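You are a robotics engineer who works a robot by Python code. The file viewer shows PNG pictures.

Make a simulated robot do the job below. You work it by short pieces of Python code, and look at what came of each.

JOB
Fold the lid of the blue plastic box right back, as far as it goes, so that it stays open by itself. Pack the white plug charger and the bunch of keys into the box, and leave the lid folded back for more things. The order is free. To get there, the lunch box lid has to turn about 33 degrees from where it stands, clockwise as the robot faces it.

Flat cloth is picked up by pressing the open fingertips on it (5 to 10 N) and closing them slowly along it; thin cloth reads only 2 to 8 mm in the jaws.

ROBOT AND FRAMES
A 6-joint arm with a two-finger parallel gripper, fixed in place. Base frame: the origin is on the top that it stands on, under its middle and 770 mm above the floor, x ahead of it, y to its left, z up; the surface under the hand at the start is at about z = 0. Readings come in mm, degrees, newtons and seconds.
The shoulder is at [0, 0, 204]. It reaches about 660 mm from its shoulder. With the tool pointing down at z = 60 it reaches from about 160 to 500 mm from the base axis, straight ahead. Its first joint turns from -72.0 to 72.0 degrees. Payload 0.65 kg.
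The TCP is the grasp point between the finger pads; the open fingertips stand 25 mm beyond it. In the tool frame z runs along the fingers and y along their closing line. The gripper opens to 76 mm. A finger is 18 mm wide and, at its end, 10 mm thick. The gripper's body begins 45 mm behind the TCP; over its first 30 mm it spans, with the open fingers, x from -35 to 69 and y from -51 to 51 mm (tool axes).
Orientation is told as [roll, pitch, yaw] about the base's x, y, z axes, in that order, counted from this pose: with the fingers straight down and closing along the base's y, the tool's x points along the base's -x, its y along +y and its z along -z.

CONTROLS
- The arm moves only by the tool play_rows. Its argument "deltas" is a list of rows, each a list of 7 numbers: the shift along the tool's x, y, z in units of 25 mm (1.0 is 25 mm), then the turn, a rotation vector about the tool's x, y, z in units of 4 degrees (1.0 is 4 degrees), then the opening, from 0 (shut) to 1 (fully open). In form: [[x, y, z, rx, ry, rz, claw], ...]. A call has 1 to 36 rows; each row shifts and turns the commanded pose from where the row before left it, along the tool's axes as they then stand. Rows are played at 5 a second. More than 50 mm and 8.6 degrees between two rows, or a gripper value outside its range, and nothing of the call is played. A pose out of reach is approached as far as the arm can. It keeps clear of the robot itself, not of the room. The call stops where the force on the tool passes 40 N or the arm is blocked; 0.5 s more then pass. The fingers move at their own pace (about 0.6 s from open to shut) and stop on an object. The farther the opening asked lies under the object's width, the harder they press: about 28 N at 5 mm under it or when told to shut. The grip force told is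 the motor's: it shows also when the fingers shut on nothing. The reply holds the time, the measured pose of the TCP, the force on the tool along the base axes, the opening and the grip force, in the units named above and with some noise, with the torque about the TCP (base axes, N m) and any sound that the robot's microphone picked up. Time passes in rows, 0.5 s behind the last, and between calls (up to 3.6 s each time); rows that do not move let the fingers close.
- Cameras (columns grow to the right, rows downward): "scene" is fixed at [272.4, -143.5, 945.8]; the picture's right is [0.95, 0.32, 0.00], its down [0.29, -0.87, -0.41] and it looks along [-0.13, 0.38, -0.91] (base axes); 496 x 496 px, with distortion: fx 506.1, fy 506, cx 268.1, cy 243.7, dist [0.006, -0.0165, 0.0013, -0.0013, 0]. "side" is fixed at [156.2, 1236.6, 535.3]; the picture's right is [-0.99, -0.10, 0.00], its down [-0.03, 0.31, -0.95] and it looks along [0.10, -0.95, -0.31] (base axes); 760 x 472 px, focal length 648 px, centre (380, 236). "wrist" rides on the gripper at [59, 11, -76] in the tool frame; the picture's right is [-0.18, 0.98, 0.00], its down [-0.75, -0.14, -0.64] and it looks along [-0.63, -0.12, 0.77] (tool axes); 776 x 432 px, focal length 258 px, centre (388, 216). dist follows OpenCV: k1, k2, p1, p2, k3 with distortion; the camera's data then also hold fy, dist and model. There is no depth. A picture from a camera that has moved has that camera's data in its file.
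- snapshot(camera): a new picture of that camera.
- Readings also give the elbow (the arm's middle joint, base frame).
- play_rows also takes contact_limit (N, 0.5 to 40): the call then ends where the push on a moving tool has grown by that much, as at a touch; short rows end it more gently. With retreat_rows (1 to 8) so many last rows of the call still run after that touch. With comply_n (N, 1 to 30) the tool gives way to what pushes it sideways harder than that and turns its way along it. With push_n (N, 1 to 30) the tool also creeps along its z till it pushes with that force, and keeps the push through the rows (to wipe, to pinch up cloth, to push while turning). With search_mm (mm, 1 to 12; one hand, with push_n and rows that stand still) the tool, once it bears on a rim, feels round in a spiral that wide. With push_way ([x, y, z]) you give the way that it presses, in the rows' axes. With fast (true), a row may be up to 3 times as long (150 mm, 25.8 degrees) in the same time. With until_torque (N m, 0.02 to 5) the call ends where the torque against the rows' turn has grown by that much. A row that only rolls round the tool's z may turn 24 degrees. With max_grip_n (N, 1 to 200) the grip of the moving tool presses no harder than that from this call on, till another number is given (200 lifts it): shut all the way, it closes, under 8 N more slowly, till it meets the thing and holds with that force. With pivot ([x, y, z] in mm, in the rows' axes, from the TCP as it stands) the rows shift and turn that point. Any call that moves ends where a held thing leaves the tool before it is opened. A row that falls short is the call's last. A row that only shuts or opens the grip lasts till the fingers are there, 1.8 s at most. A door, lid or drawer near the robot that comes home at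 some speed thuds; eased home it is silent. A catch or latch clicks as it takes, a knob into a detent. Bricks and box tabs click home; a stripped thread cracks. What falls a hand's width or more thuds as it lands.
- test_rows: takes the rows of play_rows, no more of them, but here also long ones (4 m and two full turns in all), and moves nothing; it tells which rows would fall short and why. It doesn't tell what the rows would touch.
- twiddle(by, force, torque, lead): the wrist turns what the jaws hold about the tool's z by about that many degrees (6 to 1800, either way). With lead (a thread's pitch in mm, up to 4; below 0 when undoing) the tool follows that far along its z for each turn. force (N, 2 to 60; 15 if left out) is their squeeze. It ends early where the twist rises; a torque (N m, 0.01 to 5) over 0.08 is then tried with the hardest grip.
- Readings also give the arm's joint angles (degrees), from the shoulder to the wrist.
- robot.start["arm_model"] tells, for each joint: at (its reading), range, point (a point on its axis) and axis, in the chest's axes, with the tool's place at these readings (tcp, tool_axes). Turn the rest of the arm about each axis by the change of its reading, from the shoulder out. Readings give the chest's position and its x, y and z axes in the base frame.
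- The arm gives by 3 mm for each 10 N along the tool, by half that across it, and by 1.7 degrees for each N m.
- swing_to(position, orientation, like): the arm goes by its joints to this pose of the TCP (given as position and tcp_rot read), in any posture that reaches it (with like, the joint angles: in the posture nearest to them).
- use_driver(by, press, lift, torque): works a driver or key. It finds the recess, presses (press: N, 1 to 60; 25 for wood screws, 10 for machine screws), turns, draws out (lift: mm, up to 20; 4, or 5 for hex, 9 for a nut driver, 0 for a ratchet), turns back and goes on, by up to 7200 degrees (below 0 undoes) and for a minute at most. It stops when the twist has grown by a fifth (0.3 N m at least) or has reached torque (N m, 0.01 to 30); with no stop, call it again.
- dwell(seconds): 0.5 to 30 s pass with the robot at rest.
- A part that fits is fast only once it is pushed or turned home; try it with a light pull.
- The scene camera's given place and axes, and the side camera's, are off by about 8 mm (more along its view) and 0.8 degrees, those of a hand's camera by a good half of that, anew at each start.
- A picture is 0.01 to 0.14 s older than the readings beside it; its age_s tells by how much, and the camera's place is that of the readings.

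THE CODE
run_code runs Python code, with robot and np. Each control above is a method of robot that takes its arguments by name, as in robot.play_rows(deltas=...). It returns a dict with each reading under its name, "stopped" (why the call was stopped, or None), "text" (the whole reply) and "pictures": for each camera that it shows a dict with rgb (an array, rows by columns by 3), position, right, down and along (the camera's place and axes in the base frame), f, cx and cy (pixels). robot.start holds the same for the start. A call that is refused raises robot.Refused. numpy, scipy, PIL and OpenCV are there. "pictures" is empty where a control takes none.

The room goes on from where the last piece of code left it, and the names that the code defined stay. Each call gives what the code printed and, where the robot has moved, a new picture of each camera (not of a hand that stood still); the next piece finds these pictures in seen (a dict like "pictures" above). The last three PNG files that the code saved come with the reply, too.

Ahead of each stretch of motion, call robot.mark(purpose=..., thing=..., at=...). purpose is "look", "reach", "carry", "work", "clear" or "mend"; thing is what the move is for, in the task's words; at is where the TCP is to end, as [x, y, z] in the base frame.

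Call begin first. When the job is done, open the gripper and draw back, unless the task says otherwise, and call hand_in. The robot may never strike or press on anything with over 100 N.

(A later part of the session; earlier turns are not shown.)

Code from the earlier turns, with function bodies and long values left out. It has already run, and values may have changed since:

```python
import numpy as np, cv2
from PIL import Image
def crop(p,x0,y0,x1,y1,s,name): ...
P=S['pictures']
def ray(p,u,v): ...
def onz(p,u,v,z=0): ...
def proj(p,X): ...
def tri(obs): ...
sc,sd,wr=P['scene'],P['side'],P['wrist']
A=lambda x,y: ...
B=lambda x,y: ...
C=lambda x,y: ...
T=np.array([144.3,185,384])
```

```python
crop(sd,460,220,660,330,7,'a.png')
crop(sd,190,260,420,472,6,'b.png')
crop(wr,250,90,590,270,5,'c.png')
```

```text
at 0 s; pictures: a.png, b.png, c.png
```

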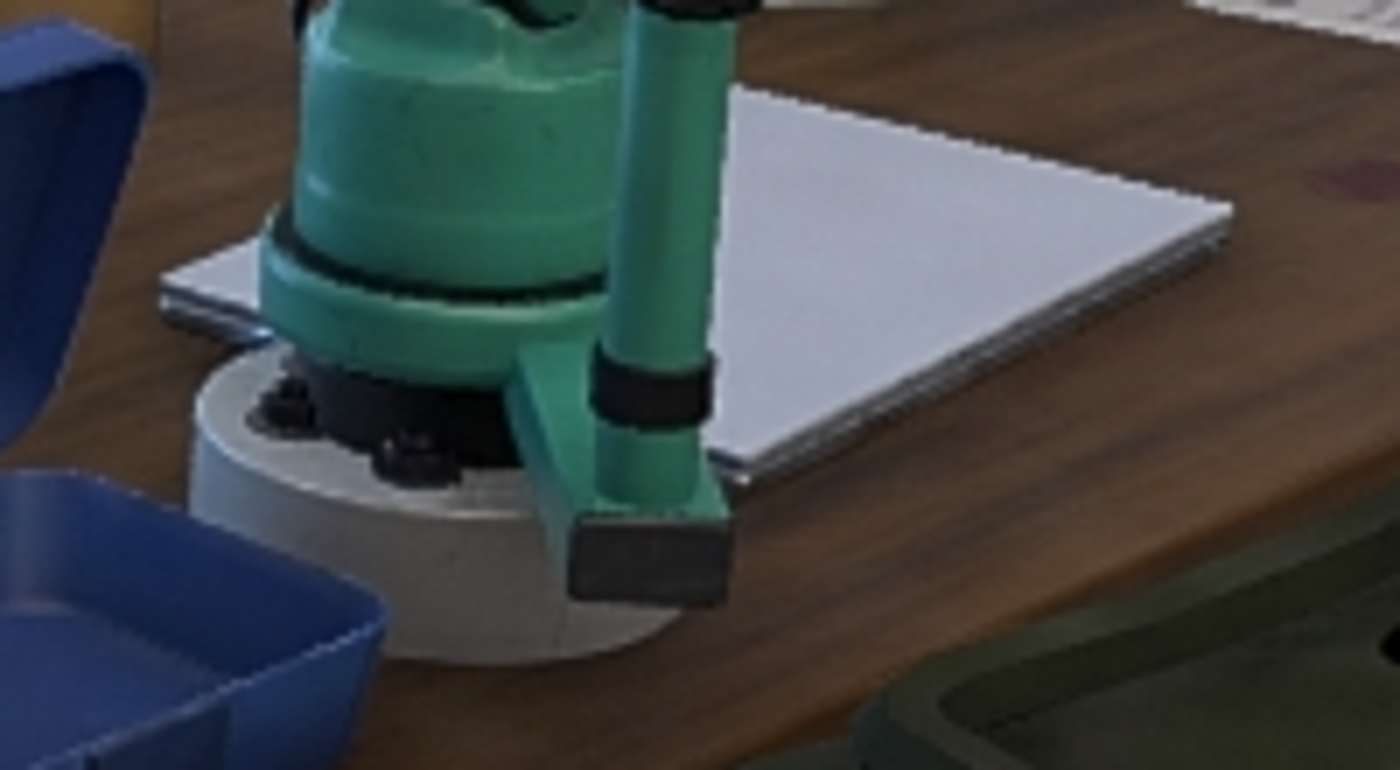

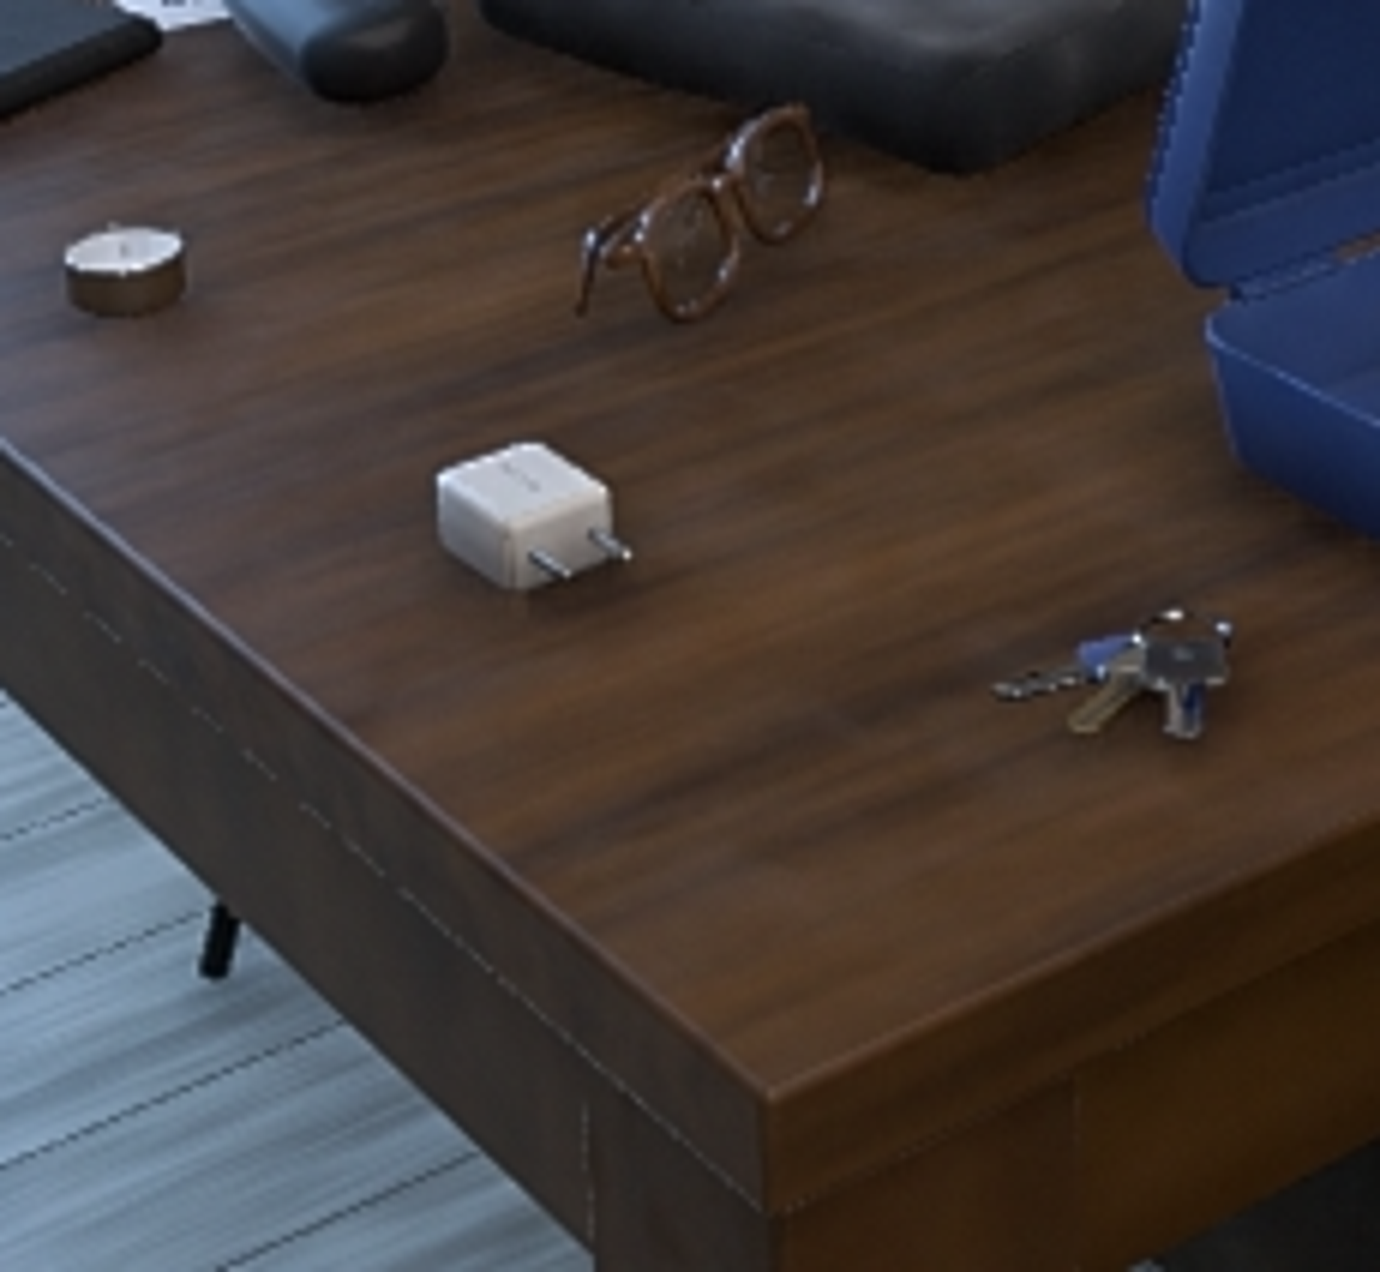

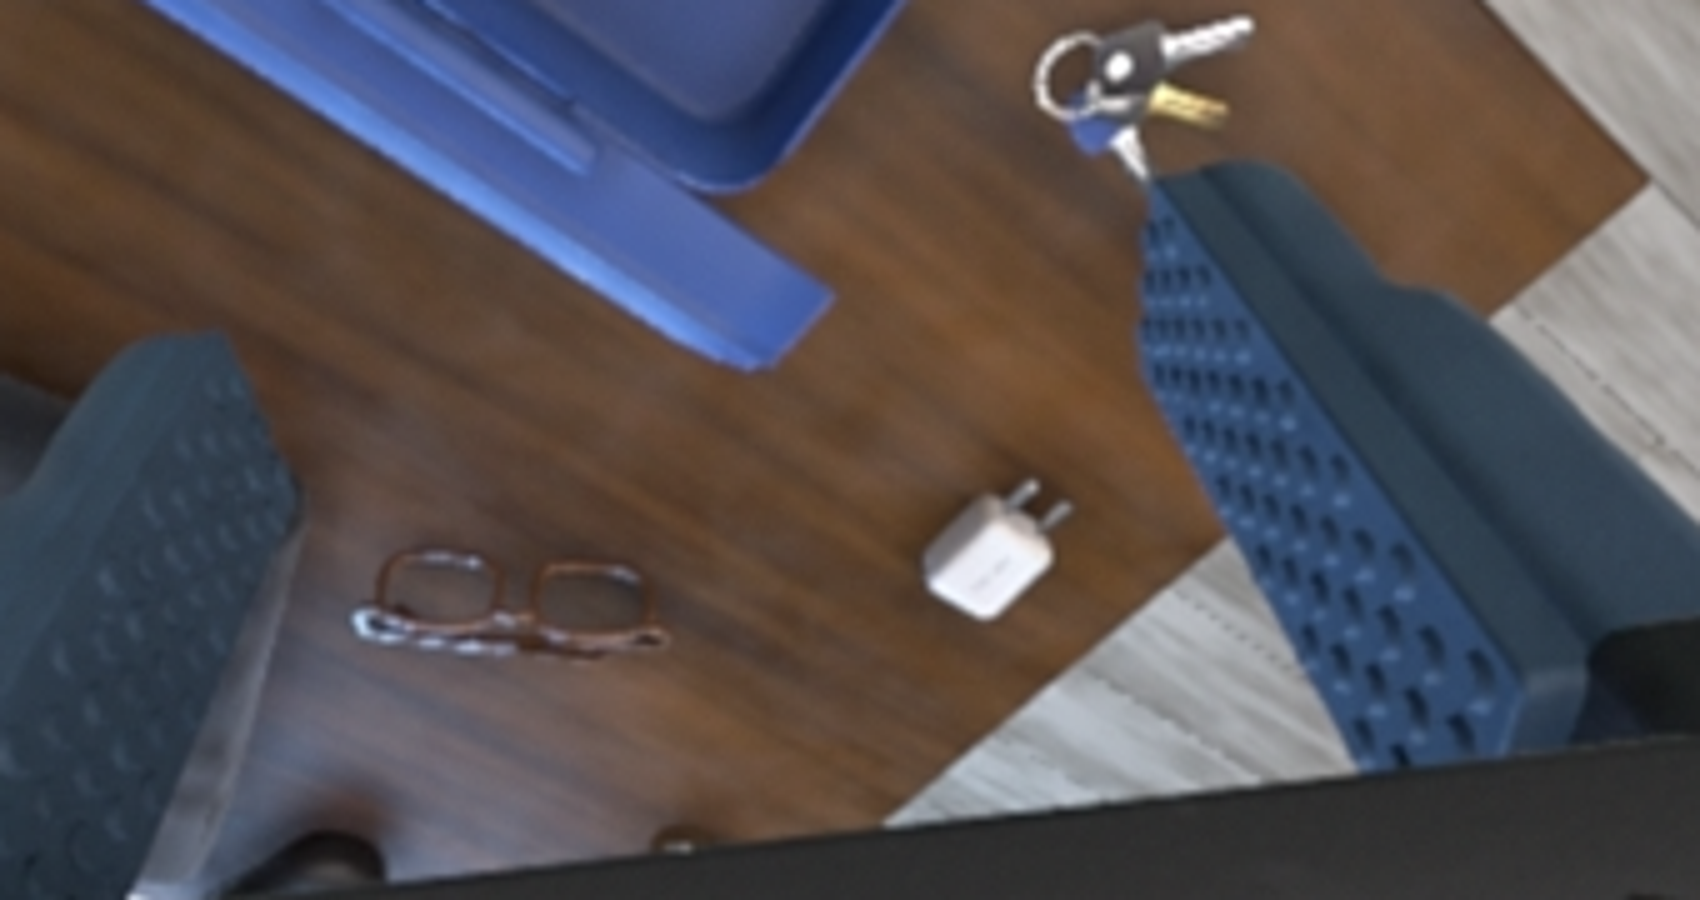

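```python
from scipy.optimize import least_squares
from scipy.spatial.transform import Rotation as Ro
def corr(p,x):
    M=np.stack([p['right'],p['down'],p['along']],1)
    M2=M@Ro.from_rotvec(np.radians(x[3:6])).as_matrix()
    q=dict(p);q['position']=np.array(p['position'])+M@x[:3]
    q['right'],q['down'],q['along']=M2.T
    return q
PIC={'sc':('scene',sc),'sd':('side',sd),'w0':('wrist',wr)}
a=lambda x,y:('sc',180+x/6,190+y/6)
b=lambda x,y:('sd',340+x/6,210+y/6)
c=lambda x,y:('w0',220+x/4,y/4)
pts={
'corner':[('sc',1171/3,496/3),('sd',190+768/6,260+1098/6),('w0',250+1648/5,90+181/5)],
'lap1':[('sc',458/3,1353/3),('sd',460+162/7,220+280/7),('w0',368/3,123/3)],
'lap2':[('sc',303/3,1025/3),('sd',460+745/7,220+460/7)],
'pr1':[('sc',395+197/16,250+222/16),('sd',250+713/16,320+519/16),('w0',250+1033/5,90+484/5)],
'pr2':[('sc',395+319/16,250+160/16),('sd',250+553/16,320+571/16),('w0',250+1067/5,90+505/5)],
'chtop':[('sc',395+463/16,250+445/16),('sd',250+428/16,320+315/16),('w0',250+992/5,90+574/5)],
'tabf':[a(612,405),b(535,165),c(592,485)],
'tabn':[a(388,505),b(706,125),c(368,335)],
'kb':[a(915,237),b(284,955),c(1016,412)],
'kbt':[a(930,128),b(284,1035),c(1122,380)],
'kgt':[a(1012,170),b(176,1028),c(1100,452)],
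'kut':[a(1062,248),b(95,992)],
}
zk={'corner':(-1,1)}
known=[('sc',T+[0,-46,-25],246.5,209.5,1),('sd',T+[0,45,-25],458.2,144.8,.7),
('w0',T+[-9,38,-25],250+1152/5,90+180/5,2),('w0',T+[9,38,-25],250+1138/5,90+362/5,2),('w0',T+[-9,-38,-25],250+222/5,90+330/5,2),('w0',T+[9,-38,-25],250+303/5,90+500/5,2)]
circ=[('sc',100+x/8,280+y/8,0) for x,y in [(783,420),(740,575),(620,705),(450,755),(350,738)]]+[('sc',100+x/8,280+y/8,1) for x,y in [(750,380),(700,545),(560,680),(400,718),(200,630),(122,450),(530,100),(660,175)]]+[('sd',460+x/7,220+y/7,0) for x,y in [(480,663),(600,648),(680,610)]]+[('sd',460+x/7,220+y/7,1) for x,y in [(195,412),(300,493),(450,515),(230,362)]]
idx={'scene':0,'side':6,'wrist':12}
def BA():
    names=list(pts)
    x0=np.r_[np.zeros(18),75,40,np.concatenate([tri([(PIC[k][1],u,v) for k,u,v in pts[n]])[0] for n in names])]
    def res(x):
        cams={k:corr(p,x[idx[n]:idx[n]+6]) for k,(n,p) in PIC.items()}
        r=list(x[:18]/np.array([5,5,8,.5,.5,.5]*2+[3,3,4,.3,.3,.3]))
        for i,n in enumerate(names):
            X=x[20+3*i:23+3*i]
            for k,u,v in pts[n]: r+=list((proj(cams[k],X)[0]-[u,v])/.7)
            if n in zk: r.append((X[2]-zk[n][0])/zk[n][1])
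        for k,X,u,v,s in known: r+=list((proj(cams[k],X)[0]-[u,v])/s)
        for k,u,v,t in circ:
            r.append((np.linalg.norm(onz(cams[k],u,v,t*x[19])[:2])-x[18])/(1.5 if k=='sc' else 3))
        return np.array(r)
    s=least_squares(res,x0,loss='soft_l1')
    print('cost',s.cost,len(s.fun),'max',np.abs(s.fun).max());print(s.x[:18].reshape(3,6).round(2),s.x[18:20])
    for i,n in enumerate(names): print(n,s.x[20+3*i:23+3*i].round(1))
    return {n:s.x[i:i+6] for n,i in idx.items()}
CX=BA()
fix=lambda n,p:corr(p,CX[n])
```

```text
cost 16.590725307319996 119 max 2.7755037318202573
[[ 1.97 -5.71  0.93 -0.81 -0.46  0.35]
 [-6.31 -4.21 -4.36 -0.06 -0.21  0.46]
 [-1.09  3.53  4.36 -0.06  0.3  -0.4 ]] [71.11641118 43.90232695]
corner [327.  503.7  -1.2]
lap1 [  71.8 -188.5   14.4]
lap2 [-94.1 -47.   15.1]
pr1 [409.7 282.5  13.6]
pr2 [422.9 295.8  13.8]
chtop [444.9 261.1  24.6]
tabf [188.8 155.2 180.2]
tabn [142.1 109.2 179.9]
kb [249.7 312.5   6.5]
kbt [244.7 354.6   7.1]
kgt [274.4 349.1   4.3]
kut [298.9 327.    1. ]
at 0 s; pictures: none, as the robot has not moved
```

```python
sc2,sd2,wr2=fix('scene',sc),fix('side',sd),fix('wrist',wr)
A=lambda x,y:(sc2,180+x/6,190+y/6)
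B=lambda x,y:(sd2,340+x/6,210+y/6)
C=lambda x,y:(wr2,220+x/4,y/4)
print(tri([B(437,563),C(577,445)]),tri([B(607,492),C(397,316)]))
ang=np.radians(44.6);U=np.array([np.cos(ang),np.sin(ang),0]);V=np.array([-np.sin(ang),np.cos(ang),0]);Z=np.array([0,0,1.])
uvz=lambda X:np.array([X@U,X@V,X[2]]).round(1)
print('tab',uvz(np.array([188.8,155.2,180.2])),uvz(np.array([142.1,109.2,179.9])))
print('hinge',uvz(tri([B(437,563),C(577,445)])[0]),uvz(tri([B(607,492),C(397,316)])[0]))
for z in (45,50,55):
    print(z)
    print(' front sc',[uvz(onz(*A(*q),z)) for q in [(150,445),(560,250)]],'sd',[uvz(onz(*B(*q),z)) for q in [(680,752),(1000,617)]],'wr',[uvz(onz(*C(*q),z)) for q in [(800,85),(870,155)]])
    print(' far sc',[uvz(onz(*A(*q),z)) for q in [(700,285),(720,325)]],'sd',[uvz(onz(*B(*q),z)) for q in [(340,655),(520,752)]],'wr',[uvz(onz(*C(*q),z)) for q in [(890,295),(770,462)]])
    print(' near sc',[uvz(onz(*A(*q),z)) for q in [(108,550),(150,635)]],'sd',[uvz(onz(*B(*q),z)) for q in [(830,480),(1010,557)]],'wr',[uvz(onz(*C(*q),z)) for q in [(285,10),(252,105)]])
    print(' back sd',[uvz(onz(*B(*q),z)) for q in [(450,565),(600,505)]],'wr',[uvz(onz(*C(*q),z)) for q in [(420,330),(560,430)]])
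```

```text
(array([218.5, 134. ,  43.4]), [0.8, 0.8]) (array([164.5,  80.6,  45.6]), [1.6, 1.6])
tab [243.4 -22.1 180.2] [177.9 -22.  179.9]
hinge [249.7 -58.   43.4] [173.7 -58.1  45.6]
45
 front sc [array([132. ,  76.8,  45. ]), array([279. ,  80.3,  45. ])] sd [array([284.7,  84.1,  45. ]), array([149.1,  82.5,  45. ])] wr [array([248.9,  78.9,  45. ]), array([279.8,  77.9,  45. ])]
 far sc [array([314.3,  49. ,  45. ]), array([313.6,  33.5,  45. ])] sd [array([317.2, -23.6,  45. ]), array([318.8,  55.7,  45. ])] wr [array([313.8,  51.1,  45. ]), array([315.7, -19.7,  45. ])]
 near sc [array([106.4,  50.2,  45. ]), array([107.3,  18.9,  45. ])] sd [array([111.1, -21.6,  45. ]), array([113.3,  55.7,  45. ])] wr [array([107. ,   1.3,  45. ]), array([107.3, -27.5,  45. ])]
 back sd [array([249.9, -50.7,  45. ]), array([182.2, -54.7,  45. ])] wr [array([181.5, -56.4,  45. ]), array([241.6, -57.1,  45. ])]
50
 front sc [array([131.8,  74.8,  50. ]), array([278. ,  78.2,  50. ])] sd [array([291.8,  91. ,  50. ]), array([157.6,  89.5,  50. ])] wr [array([248.3,  78.8,  50. ]), array([278.9,  77.9,  50. ])]
 far sc [array([313.1,  47.1,  50. ]), array([312.4,  31.8,  50. ])] sd [array([323.9, -15.6,  50. ]), array([325.5,  62.9,  50. ])] wr [array([312.5,  51.4,  50. ]), array([314.3, -18.6,  50. ])]
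 near sc [array([106.3,  48.3,  50. ]), array([107.2,  17.1,  50. ])] sd [array([119.9, -13.6,  50. ]), array([122.1,  62.9,  50. ])] wr [array([108.2,   2.2,  50. ]), array([108.5, -26.3,  50. ])]
 back sd [array([257.3, -42.4,  50. ]), array([190.3, -46.4,  50. ])] wr [array([181.8, -54.8,  50. ]), array([241.2, -55.5,  50. ])]
55
 front sc [array([131.6,  72.7,  55. ]), array([277. ,  76.2,  55. ])] sd [array([298.8,  97.9,  55. ]), array([166. ,  96.4,  55. ])] wr [array([247.7,  78.7,  55. ]), array([277.9,  77.9,  55. ])]
 far sc [array([311.9,  45.2,  55. ]), array([311.2,  30. ,  55. ])] sd [array([330.6,  -7.6,  55. ]), array([332.2,  70.1,  55. ])] wr [array([311.1,  51.7,  55. ]), array([312.9, -17.5,  55. ])]
 near sc [array([106.3,  46.5,  55. ]), array([107.1,  15.4,  55. ])] sd [array([128.7,  -5.7,  55. ]), array([130.9,  70.1,  55. ])] wr [array([109.3,   3.1,  55. ]), array([109.6, -25.1,  55. ])]
 back sd [array([264.8, -34.1,  55. ]), array([198.5, -38. ,  55. ])] wr [array([182. , -53.2,  55. ]), array([240.7, -54. ,  55. ])]
at 0 s; pictures: none, as the robot has not moved
```

```python
W=lambda u,v,z:u*U+v*V+z*Z
def rrect(L,Wd,r,n=12,m=20):
    o=[]
    cs=[(L/2-r,Wd/2-r),(-L/2+r,Wd/2-r),(-L/2+r,-Wd/2+r),(L/2-r,-Wd/2+r)]
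    for i,(cx,cy) in enumerate(cs):
        for t in np.linspace(0,np.pi/2,n)+i*np.pi/2: o.append((cx+r*np.cos(t),cy+r*np.sin(t)))
    o.append(o[0]);return np.array(o)
def boxmodel(m):
    u0,v0,dy,L,Wd,r,h,g,th=m
    a_=ang+np.radians(dy);Uu=np.array([np.cos(a_),np.sin(a_),0]);Vv=np.cross(Z,Uu)
    c0=W(u0,v0,h);q=rrect(L,Wd,r)
    rim=c0+q[:,:1]*Uu+q[:,1:]*Vv
    H=c0-(Wd/2+g)*Vv;t=np.radians(th);e=np.cos(t)*Vv+np.sin(t)*Z
    lid=H+q[:,:1]*Uu+(q[:,1:]+Wd/2+g)*e
    return rim,lid
def pdist(poly,pt):
    a_,b_=poly[:-1],poly[1:];d=b_-a_;t=np.clip(((pt-a_)*d).sum(1)/((d*d).sum(1)+1e-9),0,1)
    e=pt-(a_+t[:,None]*d);n=np.linalg.norm(e,axis=1);i=n.argmin();return n[i]*np.sign(d[i,0]*e[i,1]-d[i,1]*e[i,0])
rimobs=[A(*q) for q in [(150,445),(560,250),(700,285),(720,325),(108,550),(150,635),(98,500),(630,234)]]+[B(*q) for q in [(680,752),(1000,617),(340,655),(520,752),(830,480),(1010,557),(450,565),(600,505),(595,770),(308,628),(1050,585),(760,463)]]+[C(*q) for q in [(800,85),(870,155),(890,295),(770,462),(285,10),(252,105),(420,330),(560,430),(917,228),(700,514),(242,160)]]
lidobs=[A(*q) for q in [(230,565),(350,510),(650,368),(760,318)]]+[B(*q) for q in [(450,205),(620,165),(780,118),(835,118),(845,160),(810,285),(775,395),(735,440),(560,495),(460,535),(310,585),(285,555),(315,410),(345,280),(380,232)]]+[C(*q) for q in [(110,123),(787,597),(200,185),(720,548)]]
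def fitbox(m0,rimobs,lidobs,free):
    m0=np.array(m0,float)
    def res(x):
        m=m0.copy();m[free]=x;rim,lid=boxmodel(m)
        return [pdist(proj(p,rim),np.array([u,v])) for p,u,v in rimobs]+[pdist(proj(p,lid),np.array([u,v])) for p,u,v in lidobs]
    s=least_squares(res,m0[free],loss='soft_l1');m=m0.copy();m[free]=s.x;print('fit',m.round(1),'rms',np.sqrt(np.mean(s.fun**2)).round(2));return m
M0=fitbox([211,11,0,208,138,22,43,3,72],rimobs,lidobs,list(range(9)))
def overlay(p,polys,box,s,name):
    x0,y0,x1,y1=box
    im=np.array(Image.fromarray(p['rgb']).crop(box).resize(((x1-x0)*s,(y1-y0)*s),Image.BICUBIC))
    cols=[(255,0,0),(0,255,0),(255,255,0),(255,0,255),(0,255,255)]
    for i,pl in enumerate(polys):
        q=((proj(p,pl)-[x0,y0])*s).round().astype(np.int32);cv2.polylines(im,[q],False,cols[i%5],1,cv2.LINE_AA)
    Image.fromarray(im).save(name)
overlay(sd2,boxmodel(M0),(360,210,540,370),6,'a.png')
overlay(sc2,boxmodel(M0),(180,210,350,350),6,'b.png')

R0=np.diag([-1.,1,-1])
def Rt(rpy): return Ro.from_euler('xyz',rpy,degrees=True).as_matrix()@R0
def rpy(R): return Ro.from_matrix(R@R0.T).as_euler('xyz',degrees=True).round(1)
def torows(p,R,poses):
    rows=[]
    for q,Q,g in poses:
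        rows.append([*map(float,R.T@(q-p)/25),*map(float,np.degrees(Ro.from_matrix(R.T@Q).as_rotvec())/4),float(np.clip(g/76,0,1))]);p,R=q,Q
    return rows
cur=[np.array([144.3,185,384.]),Rt([0,0,0]),76.]
RL=Rt([0,0,-45.4])
def tilt(R,az,deg):
    d=np.array([np.cos(np.radians(az)),np.sin(np.radians(az)),0]);return Ro.from_rotvec(np.radians(deg)*np.cross(d,Z)).as_matrix()@R
Rc=tilt(RL,30,7.5);print(Rc[:,2])
tip=np.array([445,261,12.])
print(robot.test_rows(deltas=torows(cur[0],cur[1],[(W(211,12,185),RL,60),(W(211,-90,185),RL,60),(W(211,-80,230),RL,60),(tip-Rc[:,2]*100,Rc,60),(tip-Rc[:,2]*20,Rc,60),(W(211,12,30),RL,60)]))['text'])
print(tri([(sc2,535/3,705/3),(sd2,460+650/7,220+520/7)]))
```

```text
fit [210.8  10.9  -0.3 208.2 136.   23.2  42.7   5.1  71.3] rms 0.61
[ 0.113039    0.0652631  -0.99144486]
every row is in reach
(array([-23.2, 173.6,  86.4]), [5.1, 5.1])
at 0 s; pictures: scene, wrist, side, a.png, b.png
```

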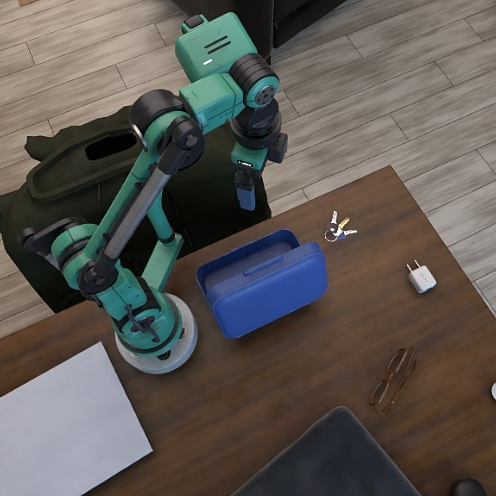

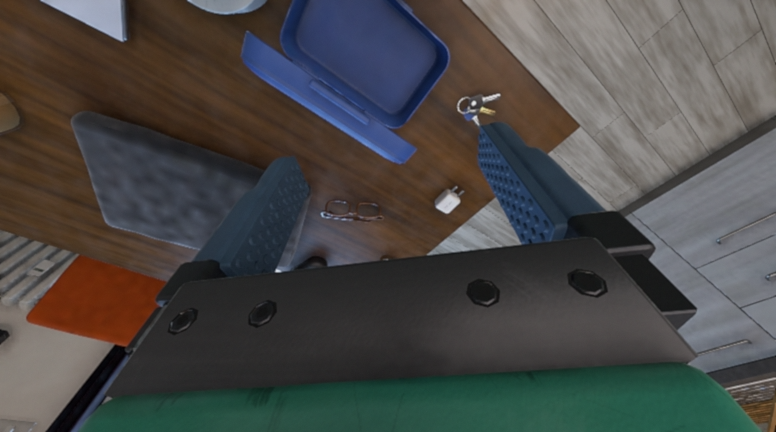

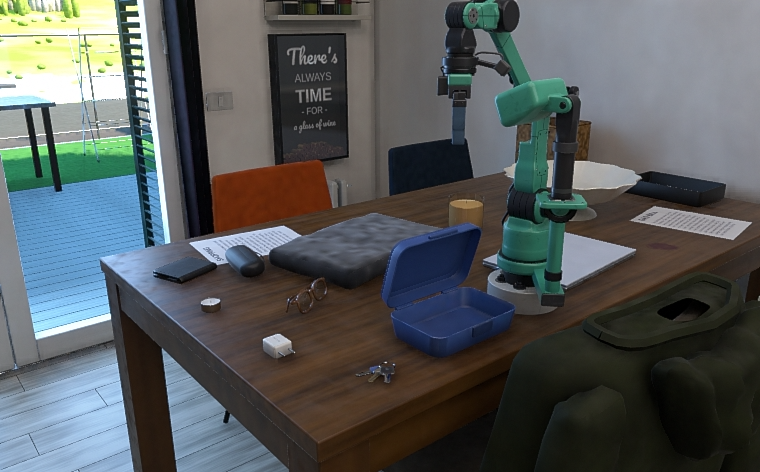

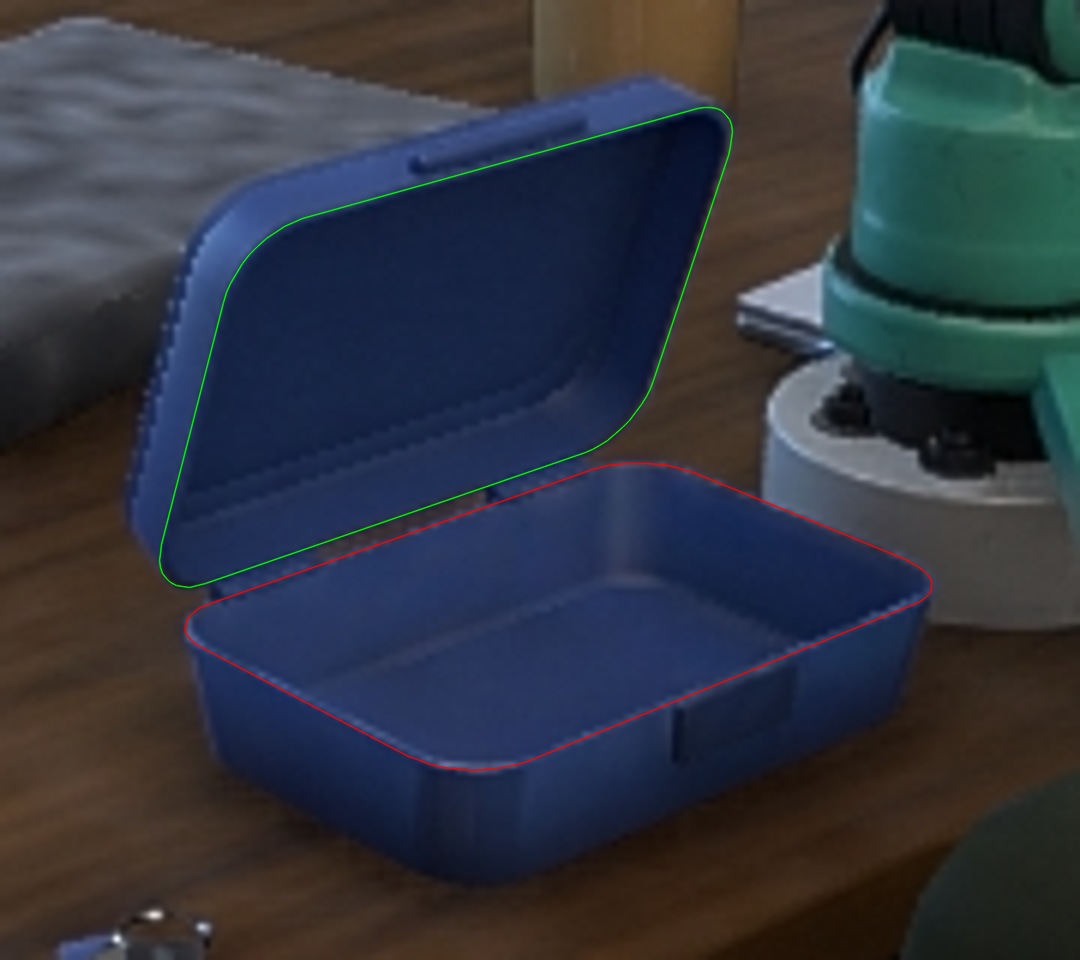

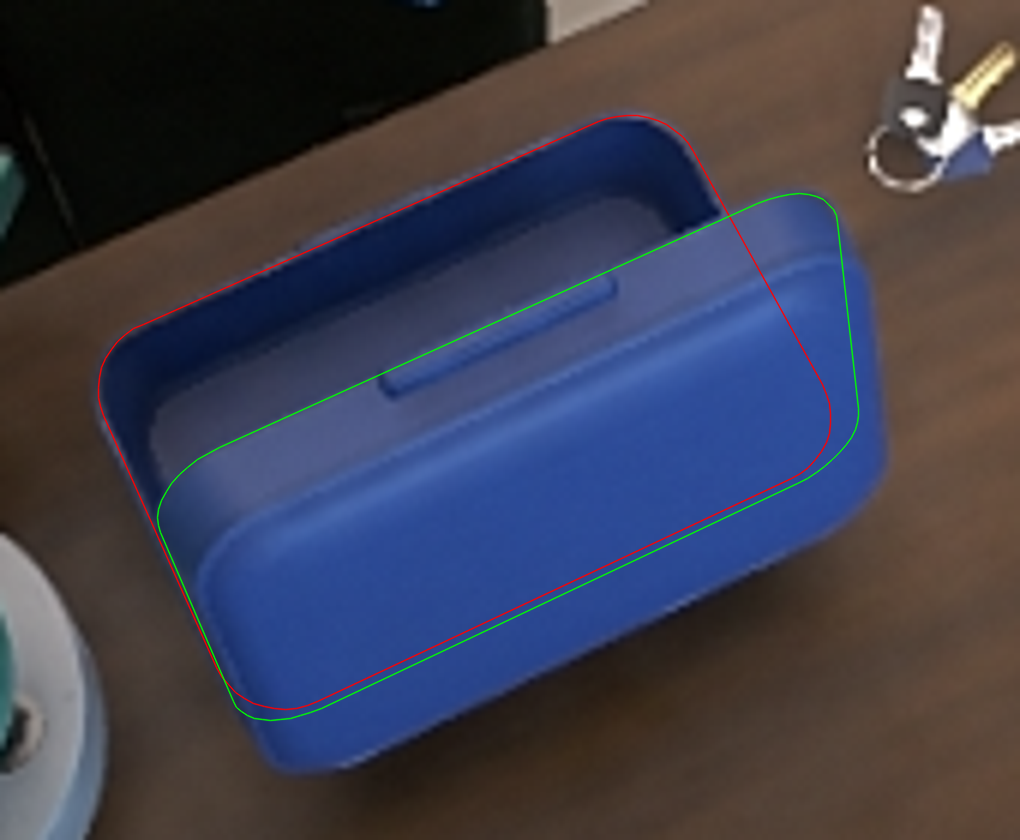

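```python
from scipy.interpolate import PchipInterpolator
def plan(wps,vmax=35,wmax=7,acc=12,vend=None):
    """wps: list of (p,R,g); smooth path from cur, eased at both ends"""
    L=[tuple(cur)]+list(wps)
    ps=np.array([w[0] for w in L]);gs=np.array([w[2] for w in L],float)
    rv=np.array([Ro.from_matrix(w[1]@L[0][1].T).as_rotvec() for w in L])
    d=np.maximum(np.linalg.norm(np.diff(ps,axis=0),axis=1),np.degrees(np.linalg.norm(np.diff(rv,axis=0),axis=1))*vmax/wmax)+1e-3
    s=np.r_[0,np.cumsum(d)];F=PchipInterpolator(s,np.c_[ps,rv,gs])
    t=np.linspace(0,s[-1],1500);Y=F(t)
    dl=np.maximum(np.linalg.norm(np.diff(Y[:,:3],axis=0),axis=1),np.degrees(np.linalg.norm(np.diff(Y[:,3:6],axis=0),axis=1))*vmax/wmax)+1e-9
    l=np.r_[0,np.cumsum(dl)];lm=(l[1:]+l[:-1])/2
    v=np.minimum(vmax,np.minimum(np.sqrt(2*acc*lm),np.sqrt(2*(vend or acc)*(l[-1]-lm))))
    tt=np.r_[0,np.cumsum(dl/v)];n=int(np.ceil(tt[-1]))
    Y=F(np.interp(np.linspace(0,tt[-1],n+1)[1:],tt,t))
    return [(y[:3],Ro.from_rotvec(y[3:6]).as_matrix()@L[0][1],y[6]) for y in Y]
def run(poses,**kw):
    global last
    r=robot.play_rows(deltas=torows(cur[0],cur[1],poses),**kw);last=r
    if r['stopped']: cur[:]=[np.array(r['position'],float),Rt(r['tcp_rot']),poses[-1][2]]
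    else: cur[:]=list(poses[-1])
    print(len(poses),'rows;',r['text']);print('cmd',cur[0].round(1),rpy(cur[1]),'uvz meas',uvz(np.array(r['position'])))
    return r
def test(poses): print(len(poses),robot.test_rows(deltas=torows(cur[0],cur[1],poses))['text'])
def mark(pu,th,at): robot.mark(purpose=pu,thing=th,at=[round(float(x),1) for x in at])
RL=Rt([0,0,-45.7])
p1=W(211,8,186)
pl=plan([(p1,RL,60)])
mark('reach','lid of the blue plastic box',p1)
r=run(pl)
```

```text
10 rows; t: 2.6
position: [144.8, 153.4, 186.9]
tcp_rot: [0.0, 0.0, -45.6]
ft_force: [0.5, -0.6, 0.6]
wrist_torque: [0.0, 0.01, 0.03]
gripper_width: 59.9
grip_force: 0.1
joint angles: [-46.7, -25.8, 0.0, 99.2, 0.0, 89.9, 92.3]
elbow: [-59.8, -63.2, 384.0]
joints allow a turn about the tool's z of: [80.0, -260.0]
chest position: [0.2, 0.3, 204.9]
chest axes: [[1.0, 0.0, 0.0], [0.0, 1.0, 0.0], [0.0, 0.0, 1.0]]
cmd [144.6 153.9 186. ] [  0.    0.  -45.7] uvz meas [210.8   7.6 186.9]
at 3 s; pictures: scene, wrist, side
```

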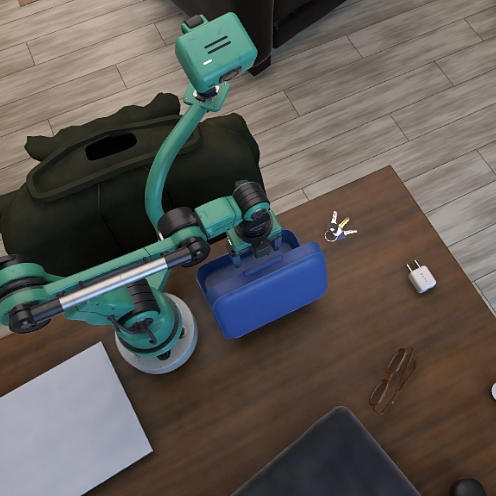

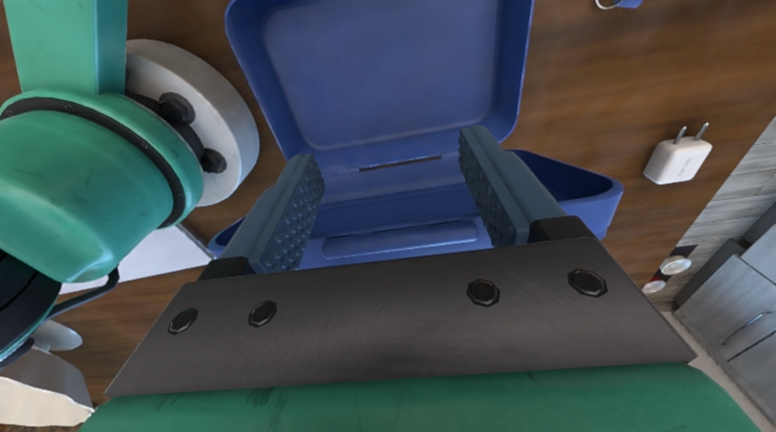

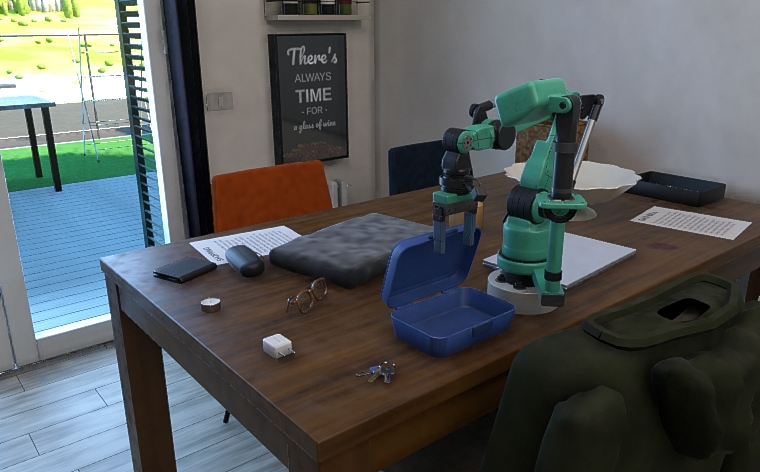

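```python
S1=dict(seen);w1=fix('wrist',S1['wrist'])
def fingers(p,R,g):
    o=[]
    for s in (1,-1):
        o.append(np.array([p+R@np.array(q) for q in [(9,s*g/2,-10),(9,s*g/2,25),(-9,s*g/2,25),(-9,s*g/2,-10),(-9,s*g/2,25),(-9,s*(g/2+10),25),(9,s*(g/2+10),25),(9,s*g/2,25)]]))
    return o
F=fingers(np.array(r['position']),Rt(r['tcp_rot']),60)
rim,lid=boxmodel(M0)
overlay(w1,[rim,lid]+F,(190,0,730,290),3,'a.png')
overlay(fix('side',S1['side']),[rim,lid]+F,(370,180,530,330),7,'b.png')
crop(w1,630,110,730,200,10,'c.png')
print(proj(w1,[[409.7,282.5,13.6],[422.9,295.8,13.8],[444.9,261.1,24.6],[188.8,155.2,180.2],[142.1,109.2,179.9]]))
```

```text
[[686.88398429 128.79256842]
 [708.8286658  125.25252821]
 [685.70936919 168.44901876]
 [474.6558266  234.01017174]
 [329.55890154 251.90991145]]
at 3 s; pictures: a.png, b.png, c.png
```

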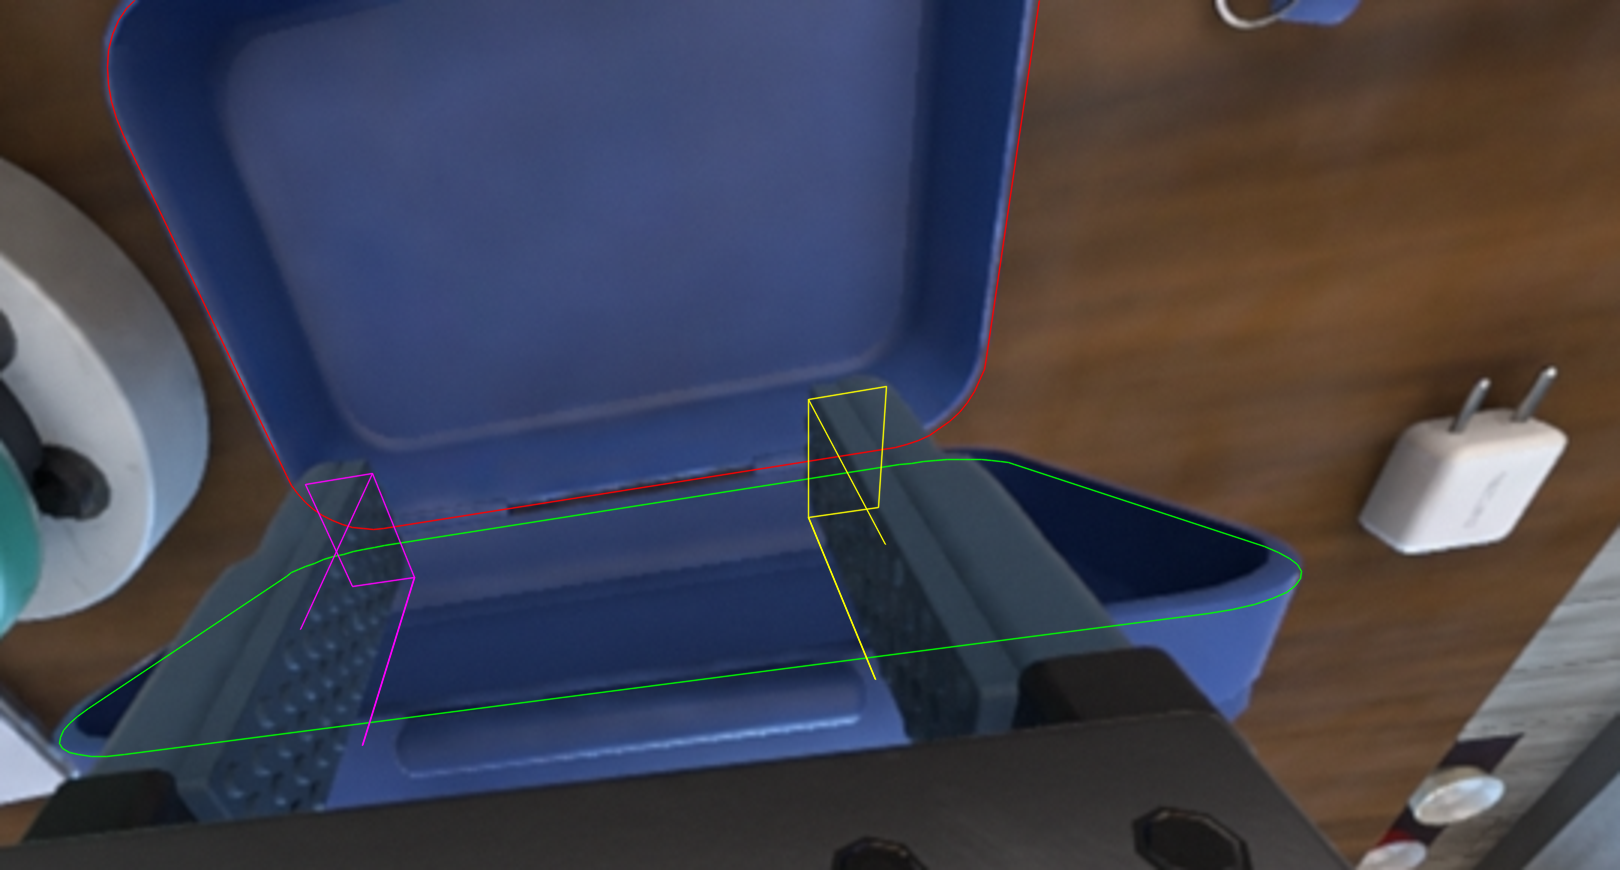

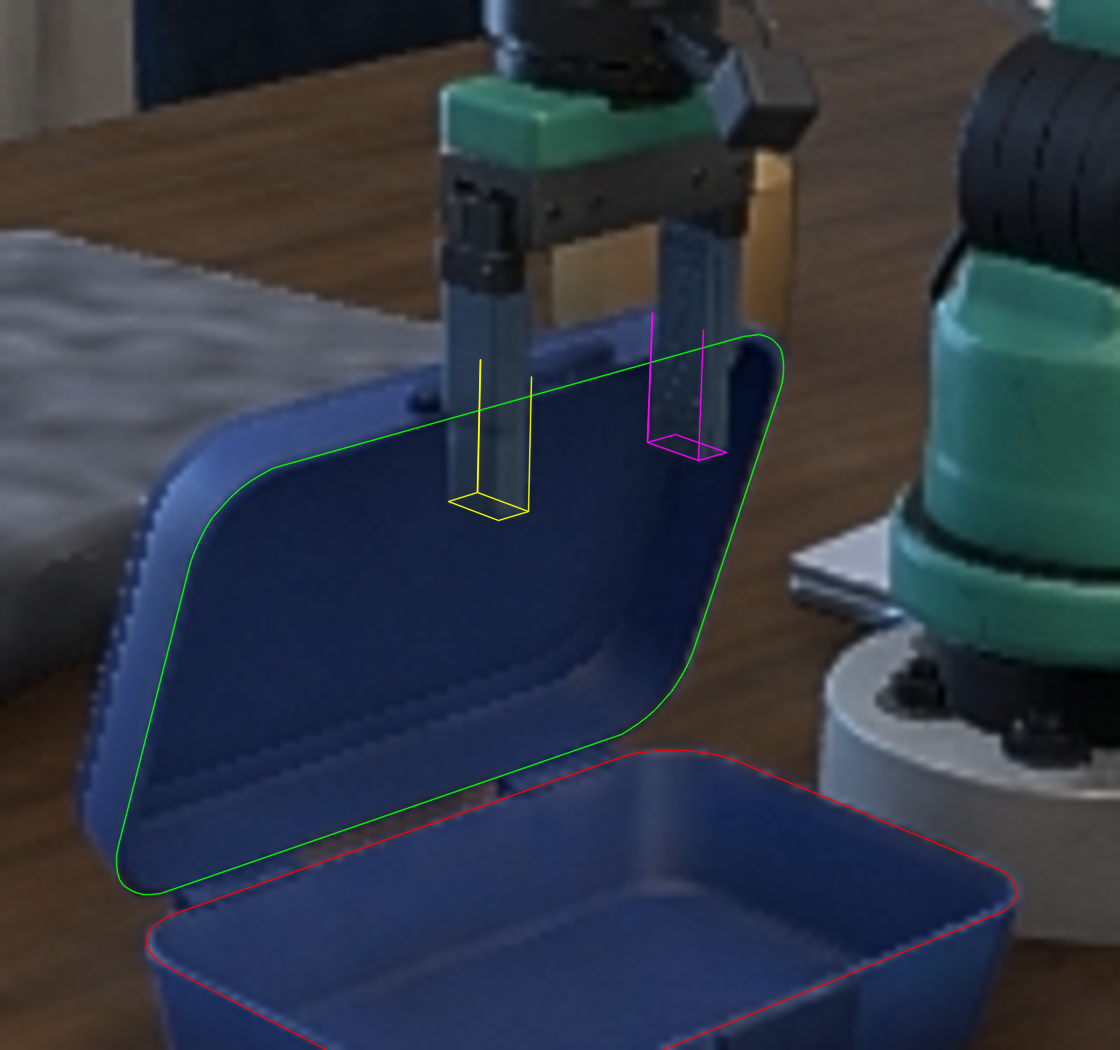

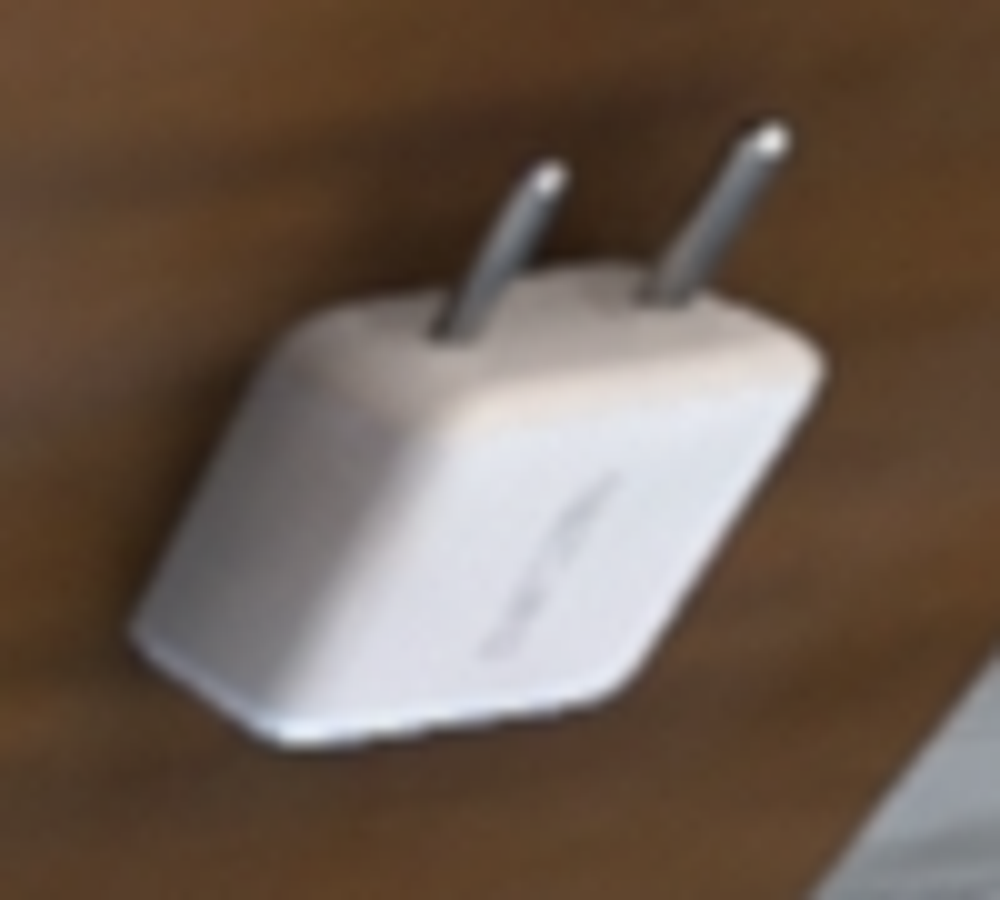

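```python
PIC['w1']=('wrist',S1['wrist'])
pts['pr1'].append(('w1',630+55.0,110+17.2));pts['pr2'].append(('w1',630+77.0,110+13.5));pts['chtop'].append(('w1',630+55.2,110+56.5))
T1,R1=np.array(r['position']),Rt(r['tcp_rot'])
known+=[('w1',T1+R1@np.array([9,30,25]),190+810/3,385/3,1.5),('w1',T1+R1@np.array([9,-30,25]),190+367/3,462/3,1.5)]
circ+=[('w1',190+x/3,y/3,0) for x,y in [(207,420),(150,265),(60,190),(160,575)]]+[('w1',190+x/3,y/3,1) for x,y in [(155,480),(90,335),(0,260)]]
CX=BA()
p2=W(210.5,-89,188)
pl=plan([(W(210.8,-50,191),RL,60),(p2,RL,60)],vmax=5,acc=2,vend=1)
mark('work','lid of the blue plastic box',p2)
r=run(pl,contact_limit=3)
```

```text
cost 27.006410148041525 136 max 4.939842897932015
[[ 2.94 -4.26 -0.   -0.71 -0.52  0.27]
 [-5.54 -4.7  -6.48 -0.12 -0.26  0.33]
 [-1.35  4.9   4.47  0.15  0.42 -0.38]] [71.57043291 43.29479427]
corner [326.5 505.3  -1.5]
lap1 [  71.9 -188.8   13.4]
lap2 [-94.2 -47.3  14.5]
pr1 [409.7 283.3  12. ]
pr2 [423.  296.8  12.3]
chtop [445.  262.5  23.4]
tabf [189.1 155.5 179.8]
tabn [142.4 109.3 179.4]
kb [249.5 313.6   5.8]
kbt [244.4 355.7   6.5]
kgt [274.1 350.3   3.6]
kut [2.987e+02 3.281e+02 2.000e-01]
24 rows; t: 7.9
position: [212.1, 84.0, 188.1]
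tcp_rot: [0.0, 0.0, -45.6]
ft_force: [0.7, 0.7, -0.1]
wrist_torque: [-0.01, -0.03, 0.01]
gripper_width: 59.9
grip_force: 0.2
joint angles: [-21.5, -20.2, 0.0, 100.8, 0.1, 89.9, 67.1]
elbow: [-65.7, -24.0, 393.6]
joints allow a turn about the tool's z of: [100.0, -240.0]
chest position: [0.2, 0.3, 204.9]
chest axes: [[1.0, 0.0, 0.0], [0.0, 1.0, 0.0], [0.0, 0.0, 1.0]]
cmd [212.4  84.4 188. ] [  0.    0.  -45.7] uvz meas [210.  -89.1 188.1]
at 8 s; pictures: scene, wrist, side
```

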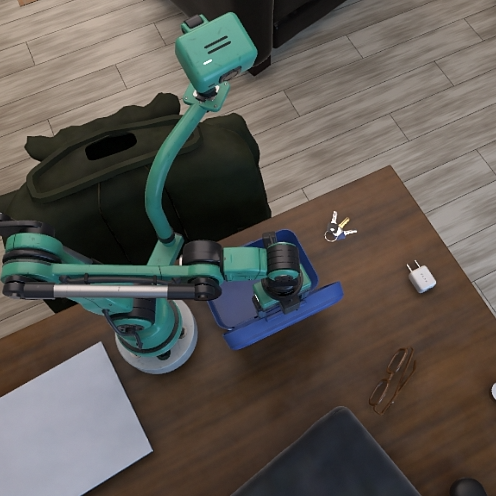

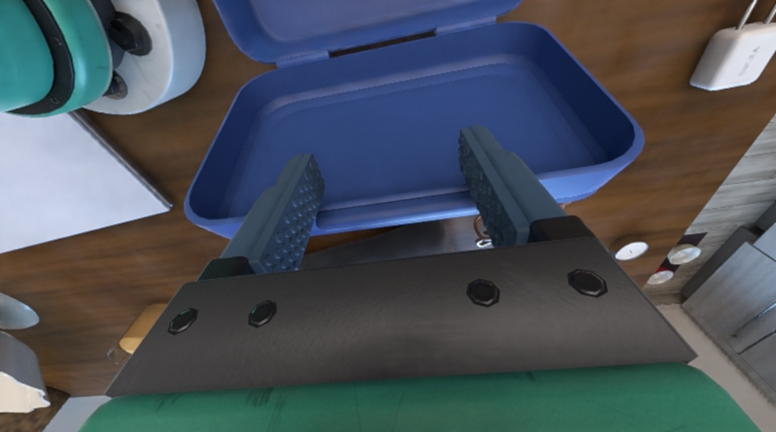

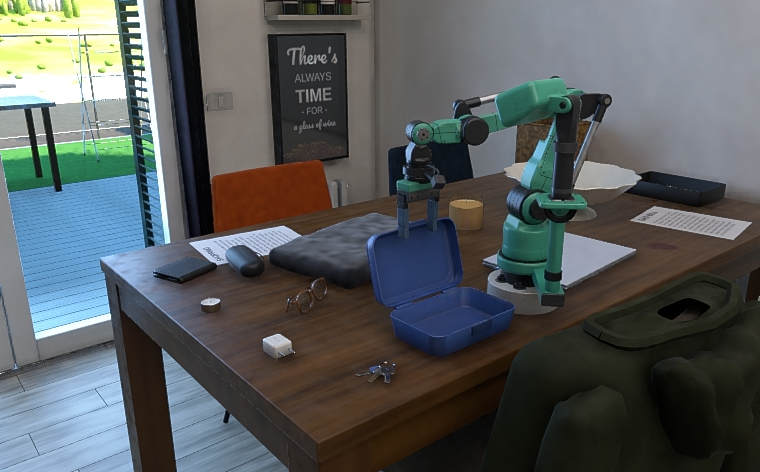

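```python
S2=dict(seen);w2=fix('wrist',S2['wrist'])
sc2,sd2,wr2=fix('scene',sc),fix('side',sd),fix('wrist',wr)
def refix(obs): return [({496:sc2,760:sd2,776:wr2}[p['rgb'].shape[1]],u,v) for p,u,v in obs]
M0=fitbox(M0,refix(rimobs),refix(lidobs),list(range(9)))
M1=M0.copy();M1[8]=105
F=fingers(np.array(r['position']),Rt(r['tcp_rot']),60)
rim,lid=boxmodel(M1)
overlay(w2,[rim,lid]+F,(170,0,680,290),3,'a.png')
overlay(fix('side',S2['side']),[rim,lid]+F,(355,200,530,370),7,'b.png')
d=np.concatenate([S1['side']['rgb'][290:365,380:525],S2['side']['rgb'][290:365,380:525]],0)
Image.fromarray(d).resize((145*8,150*8),Image.BICUBIC).save('c.png')
```

```text
fit [ 2.111e+02  1.140e+01 -2.000e-01  2.087e+02  1.362e+02  2.330e+01
  4.200e+01  5.000e+00  7.160e+01] rms 0.59
at 8 s; pictures: a.png, b.png, c.png
```

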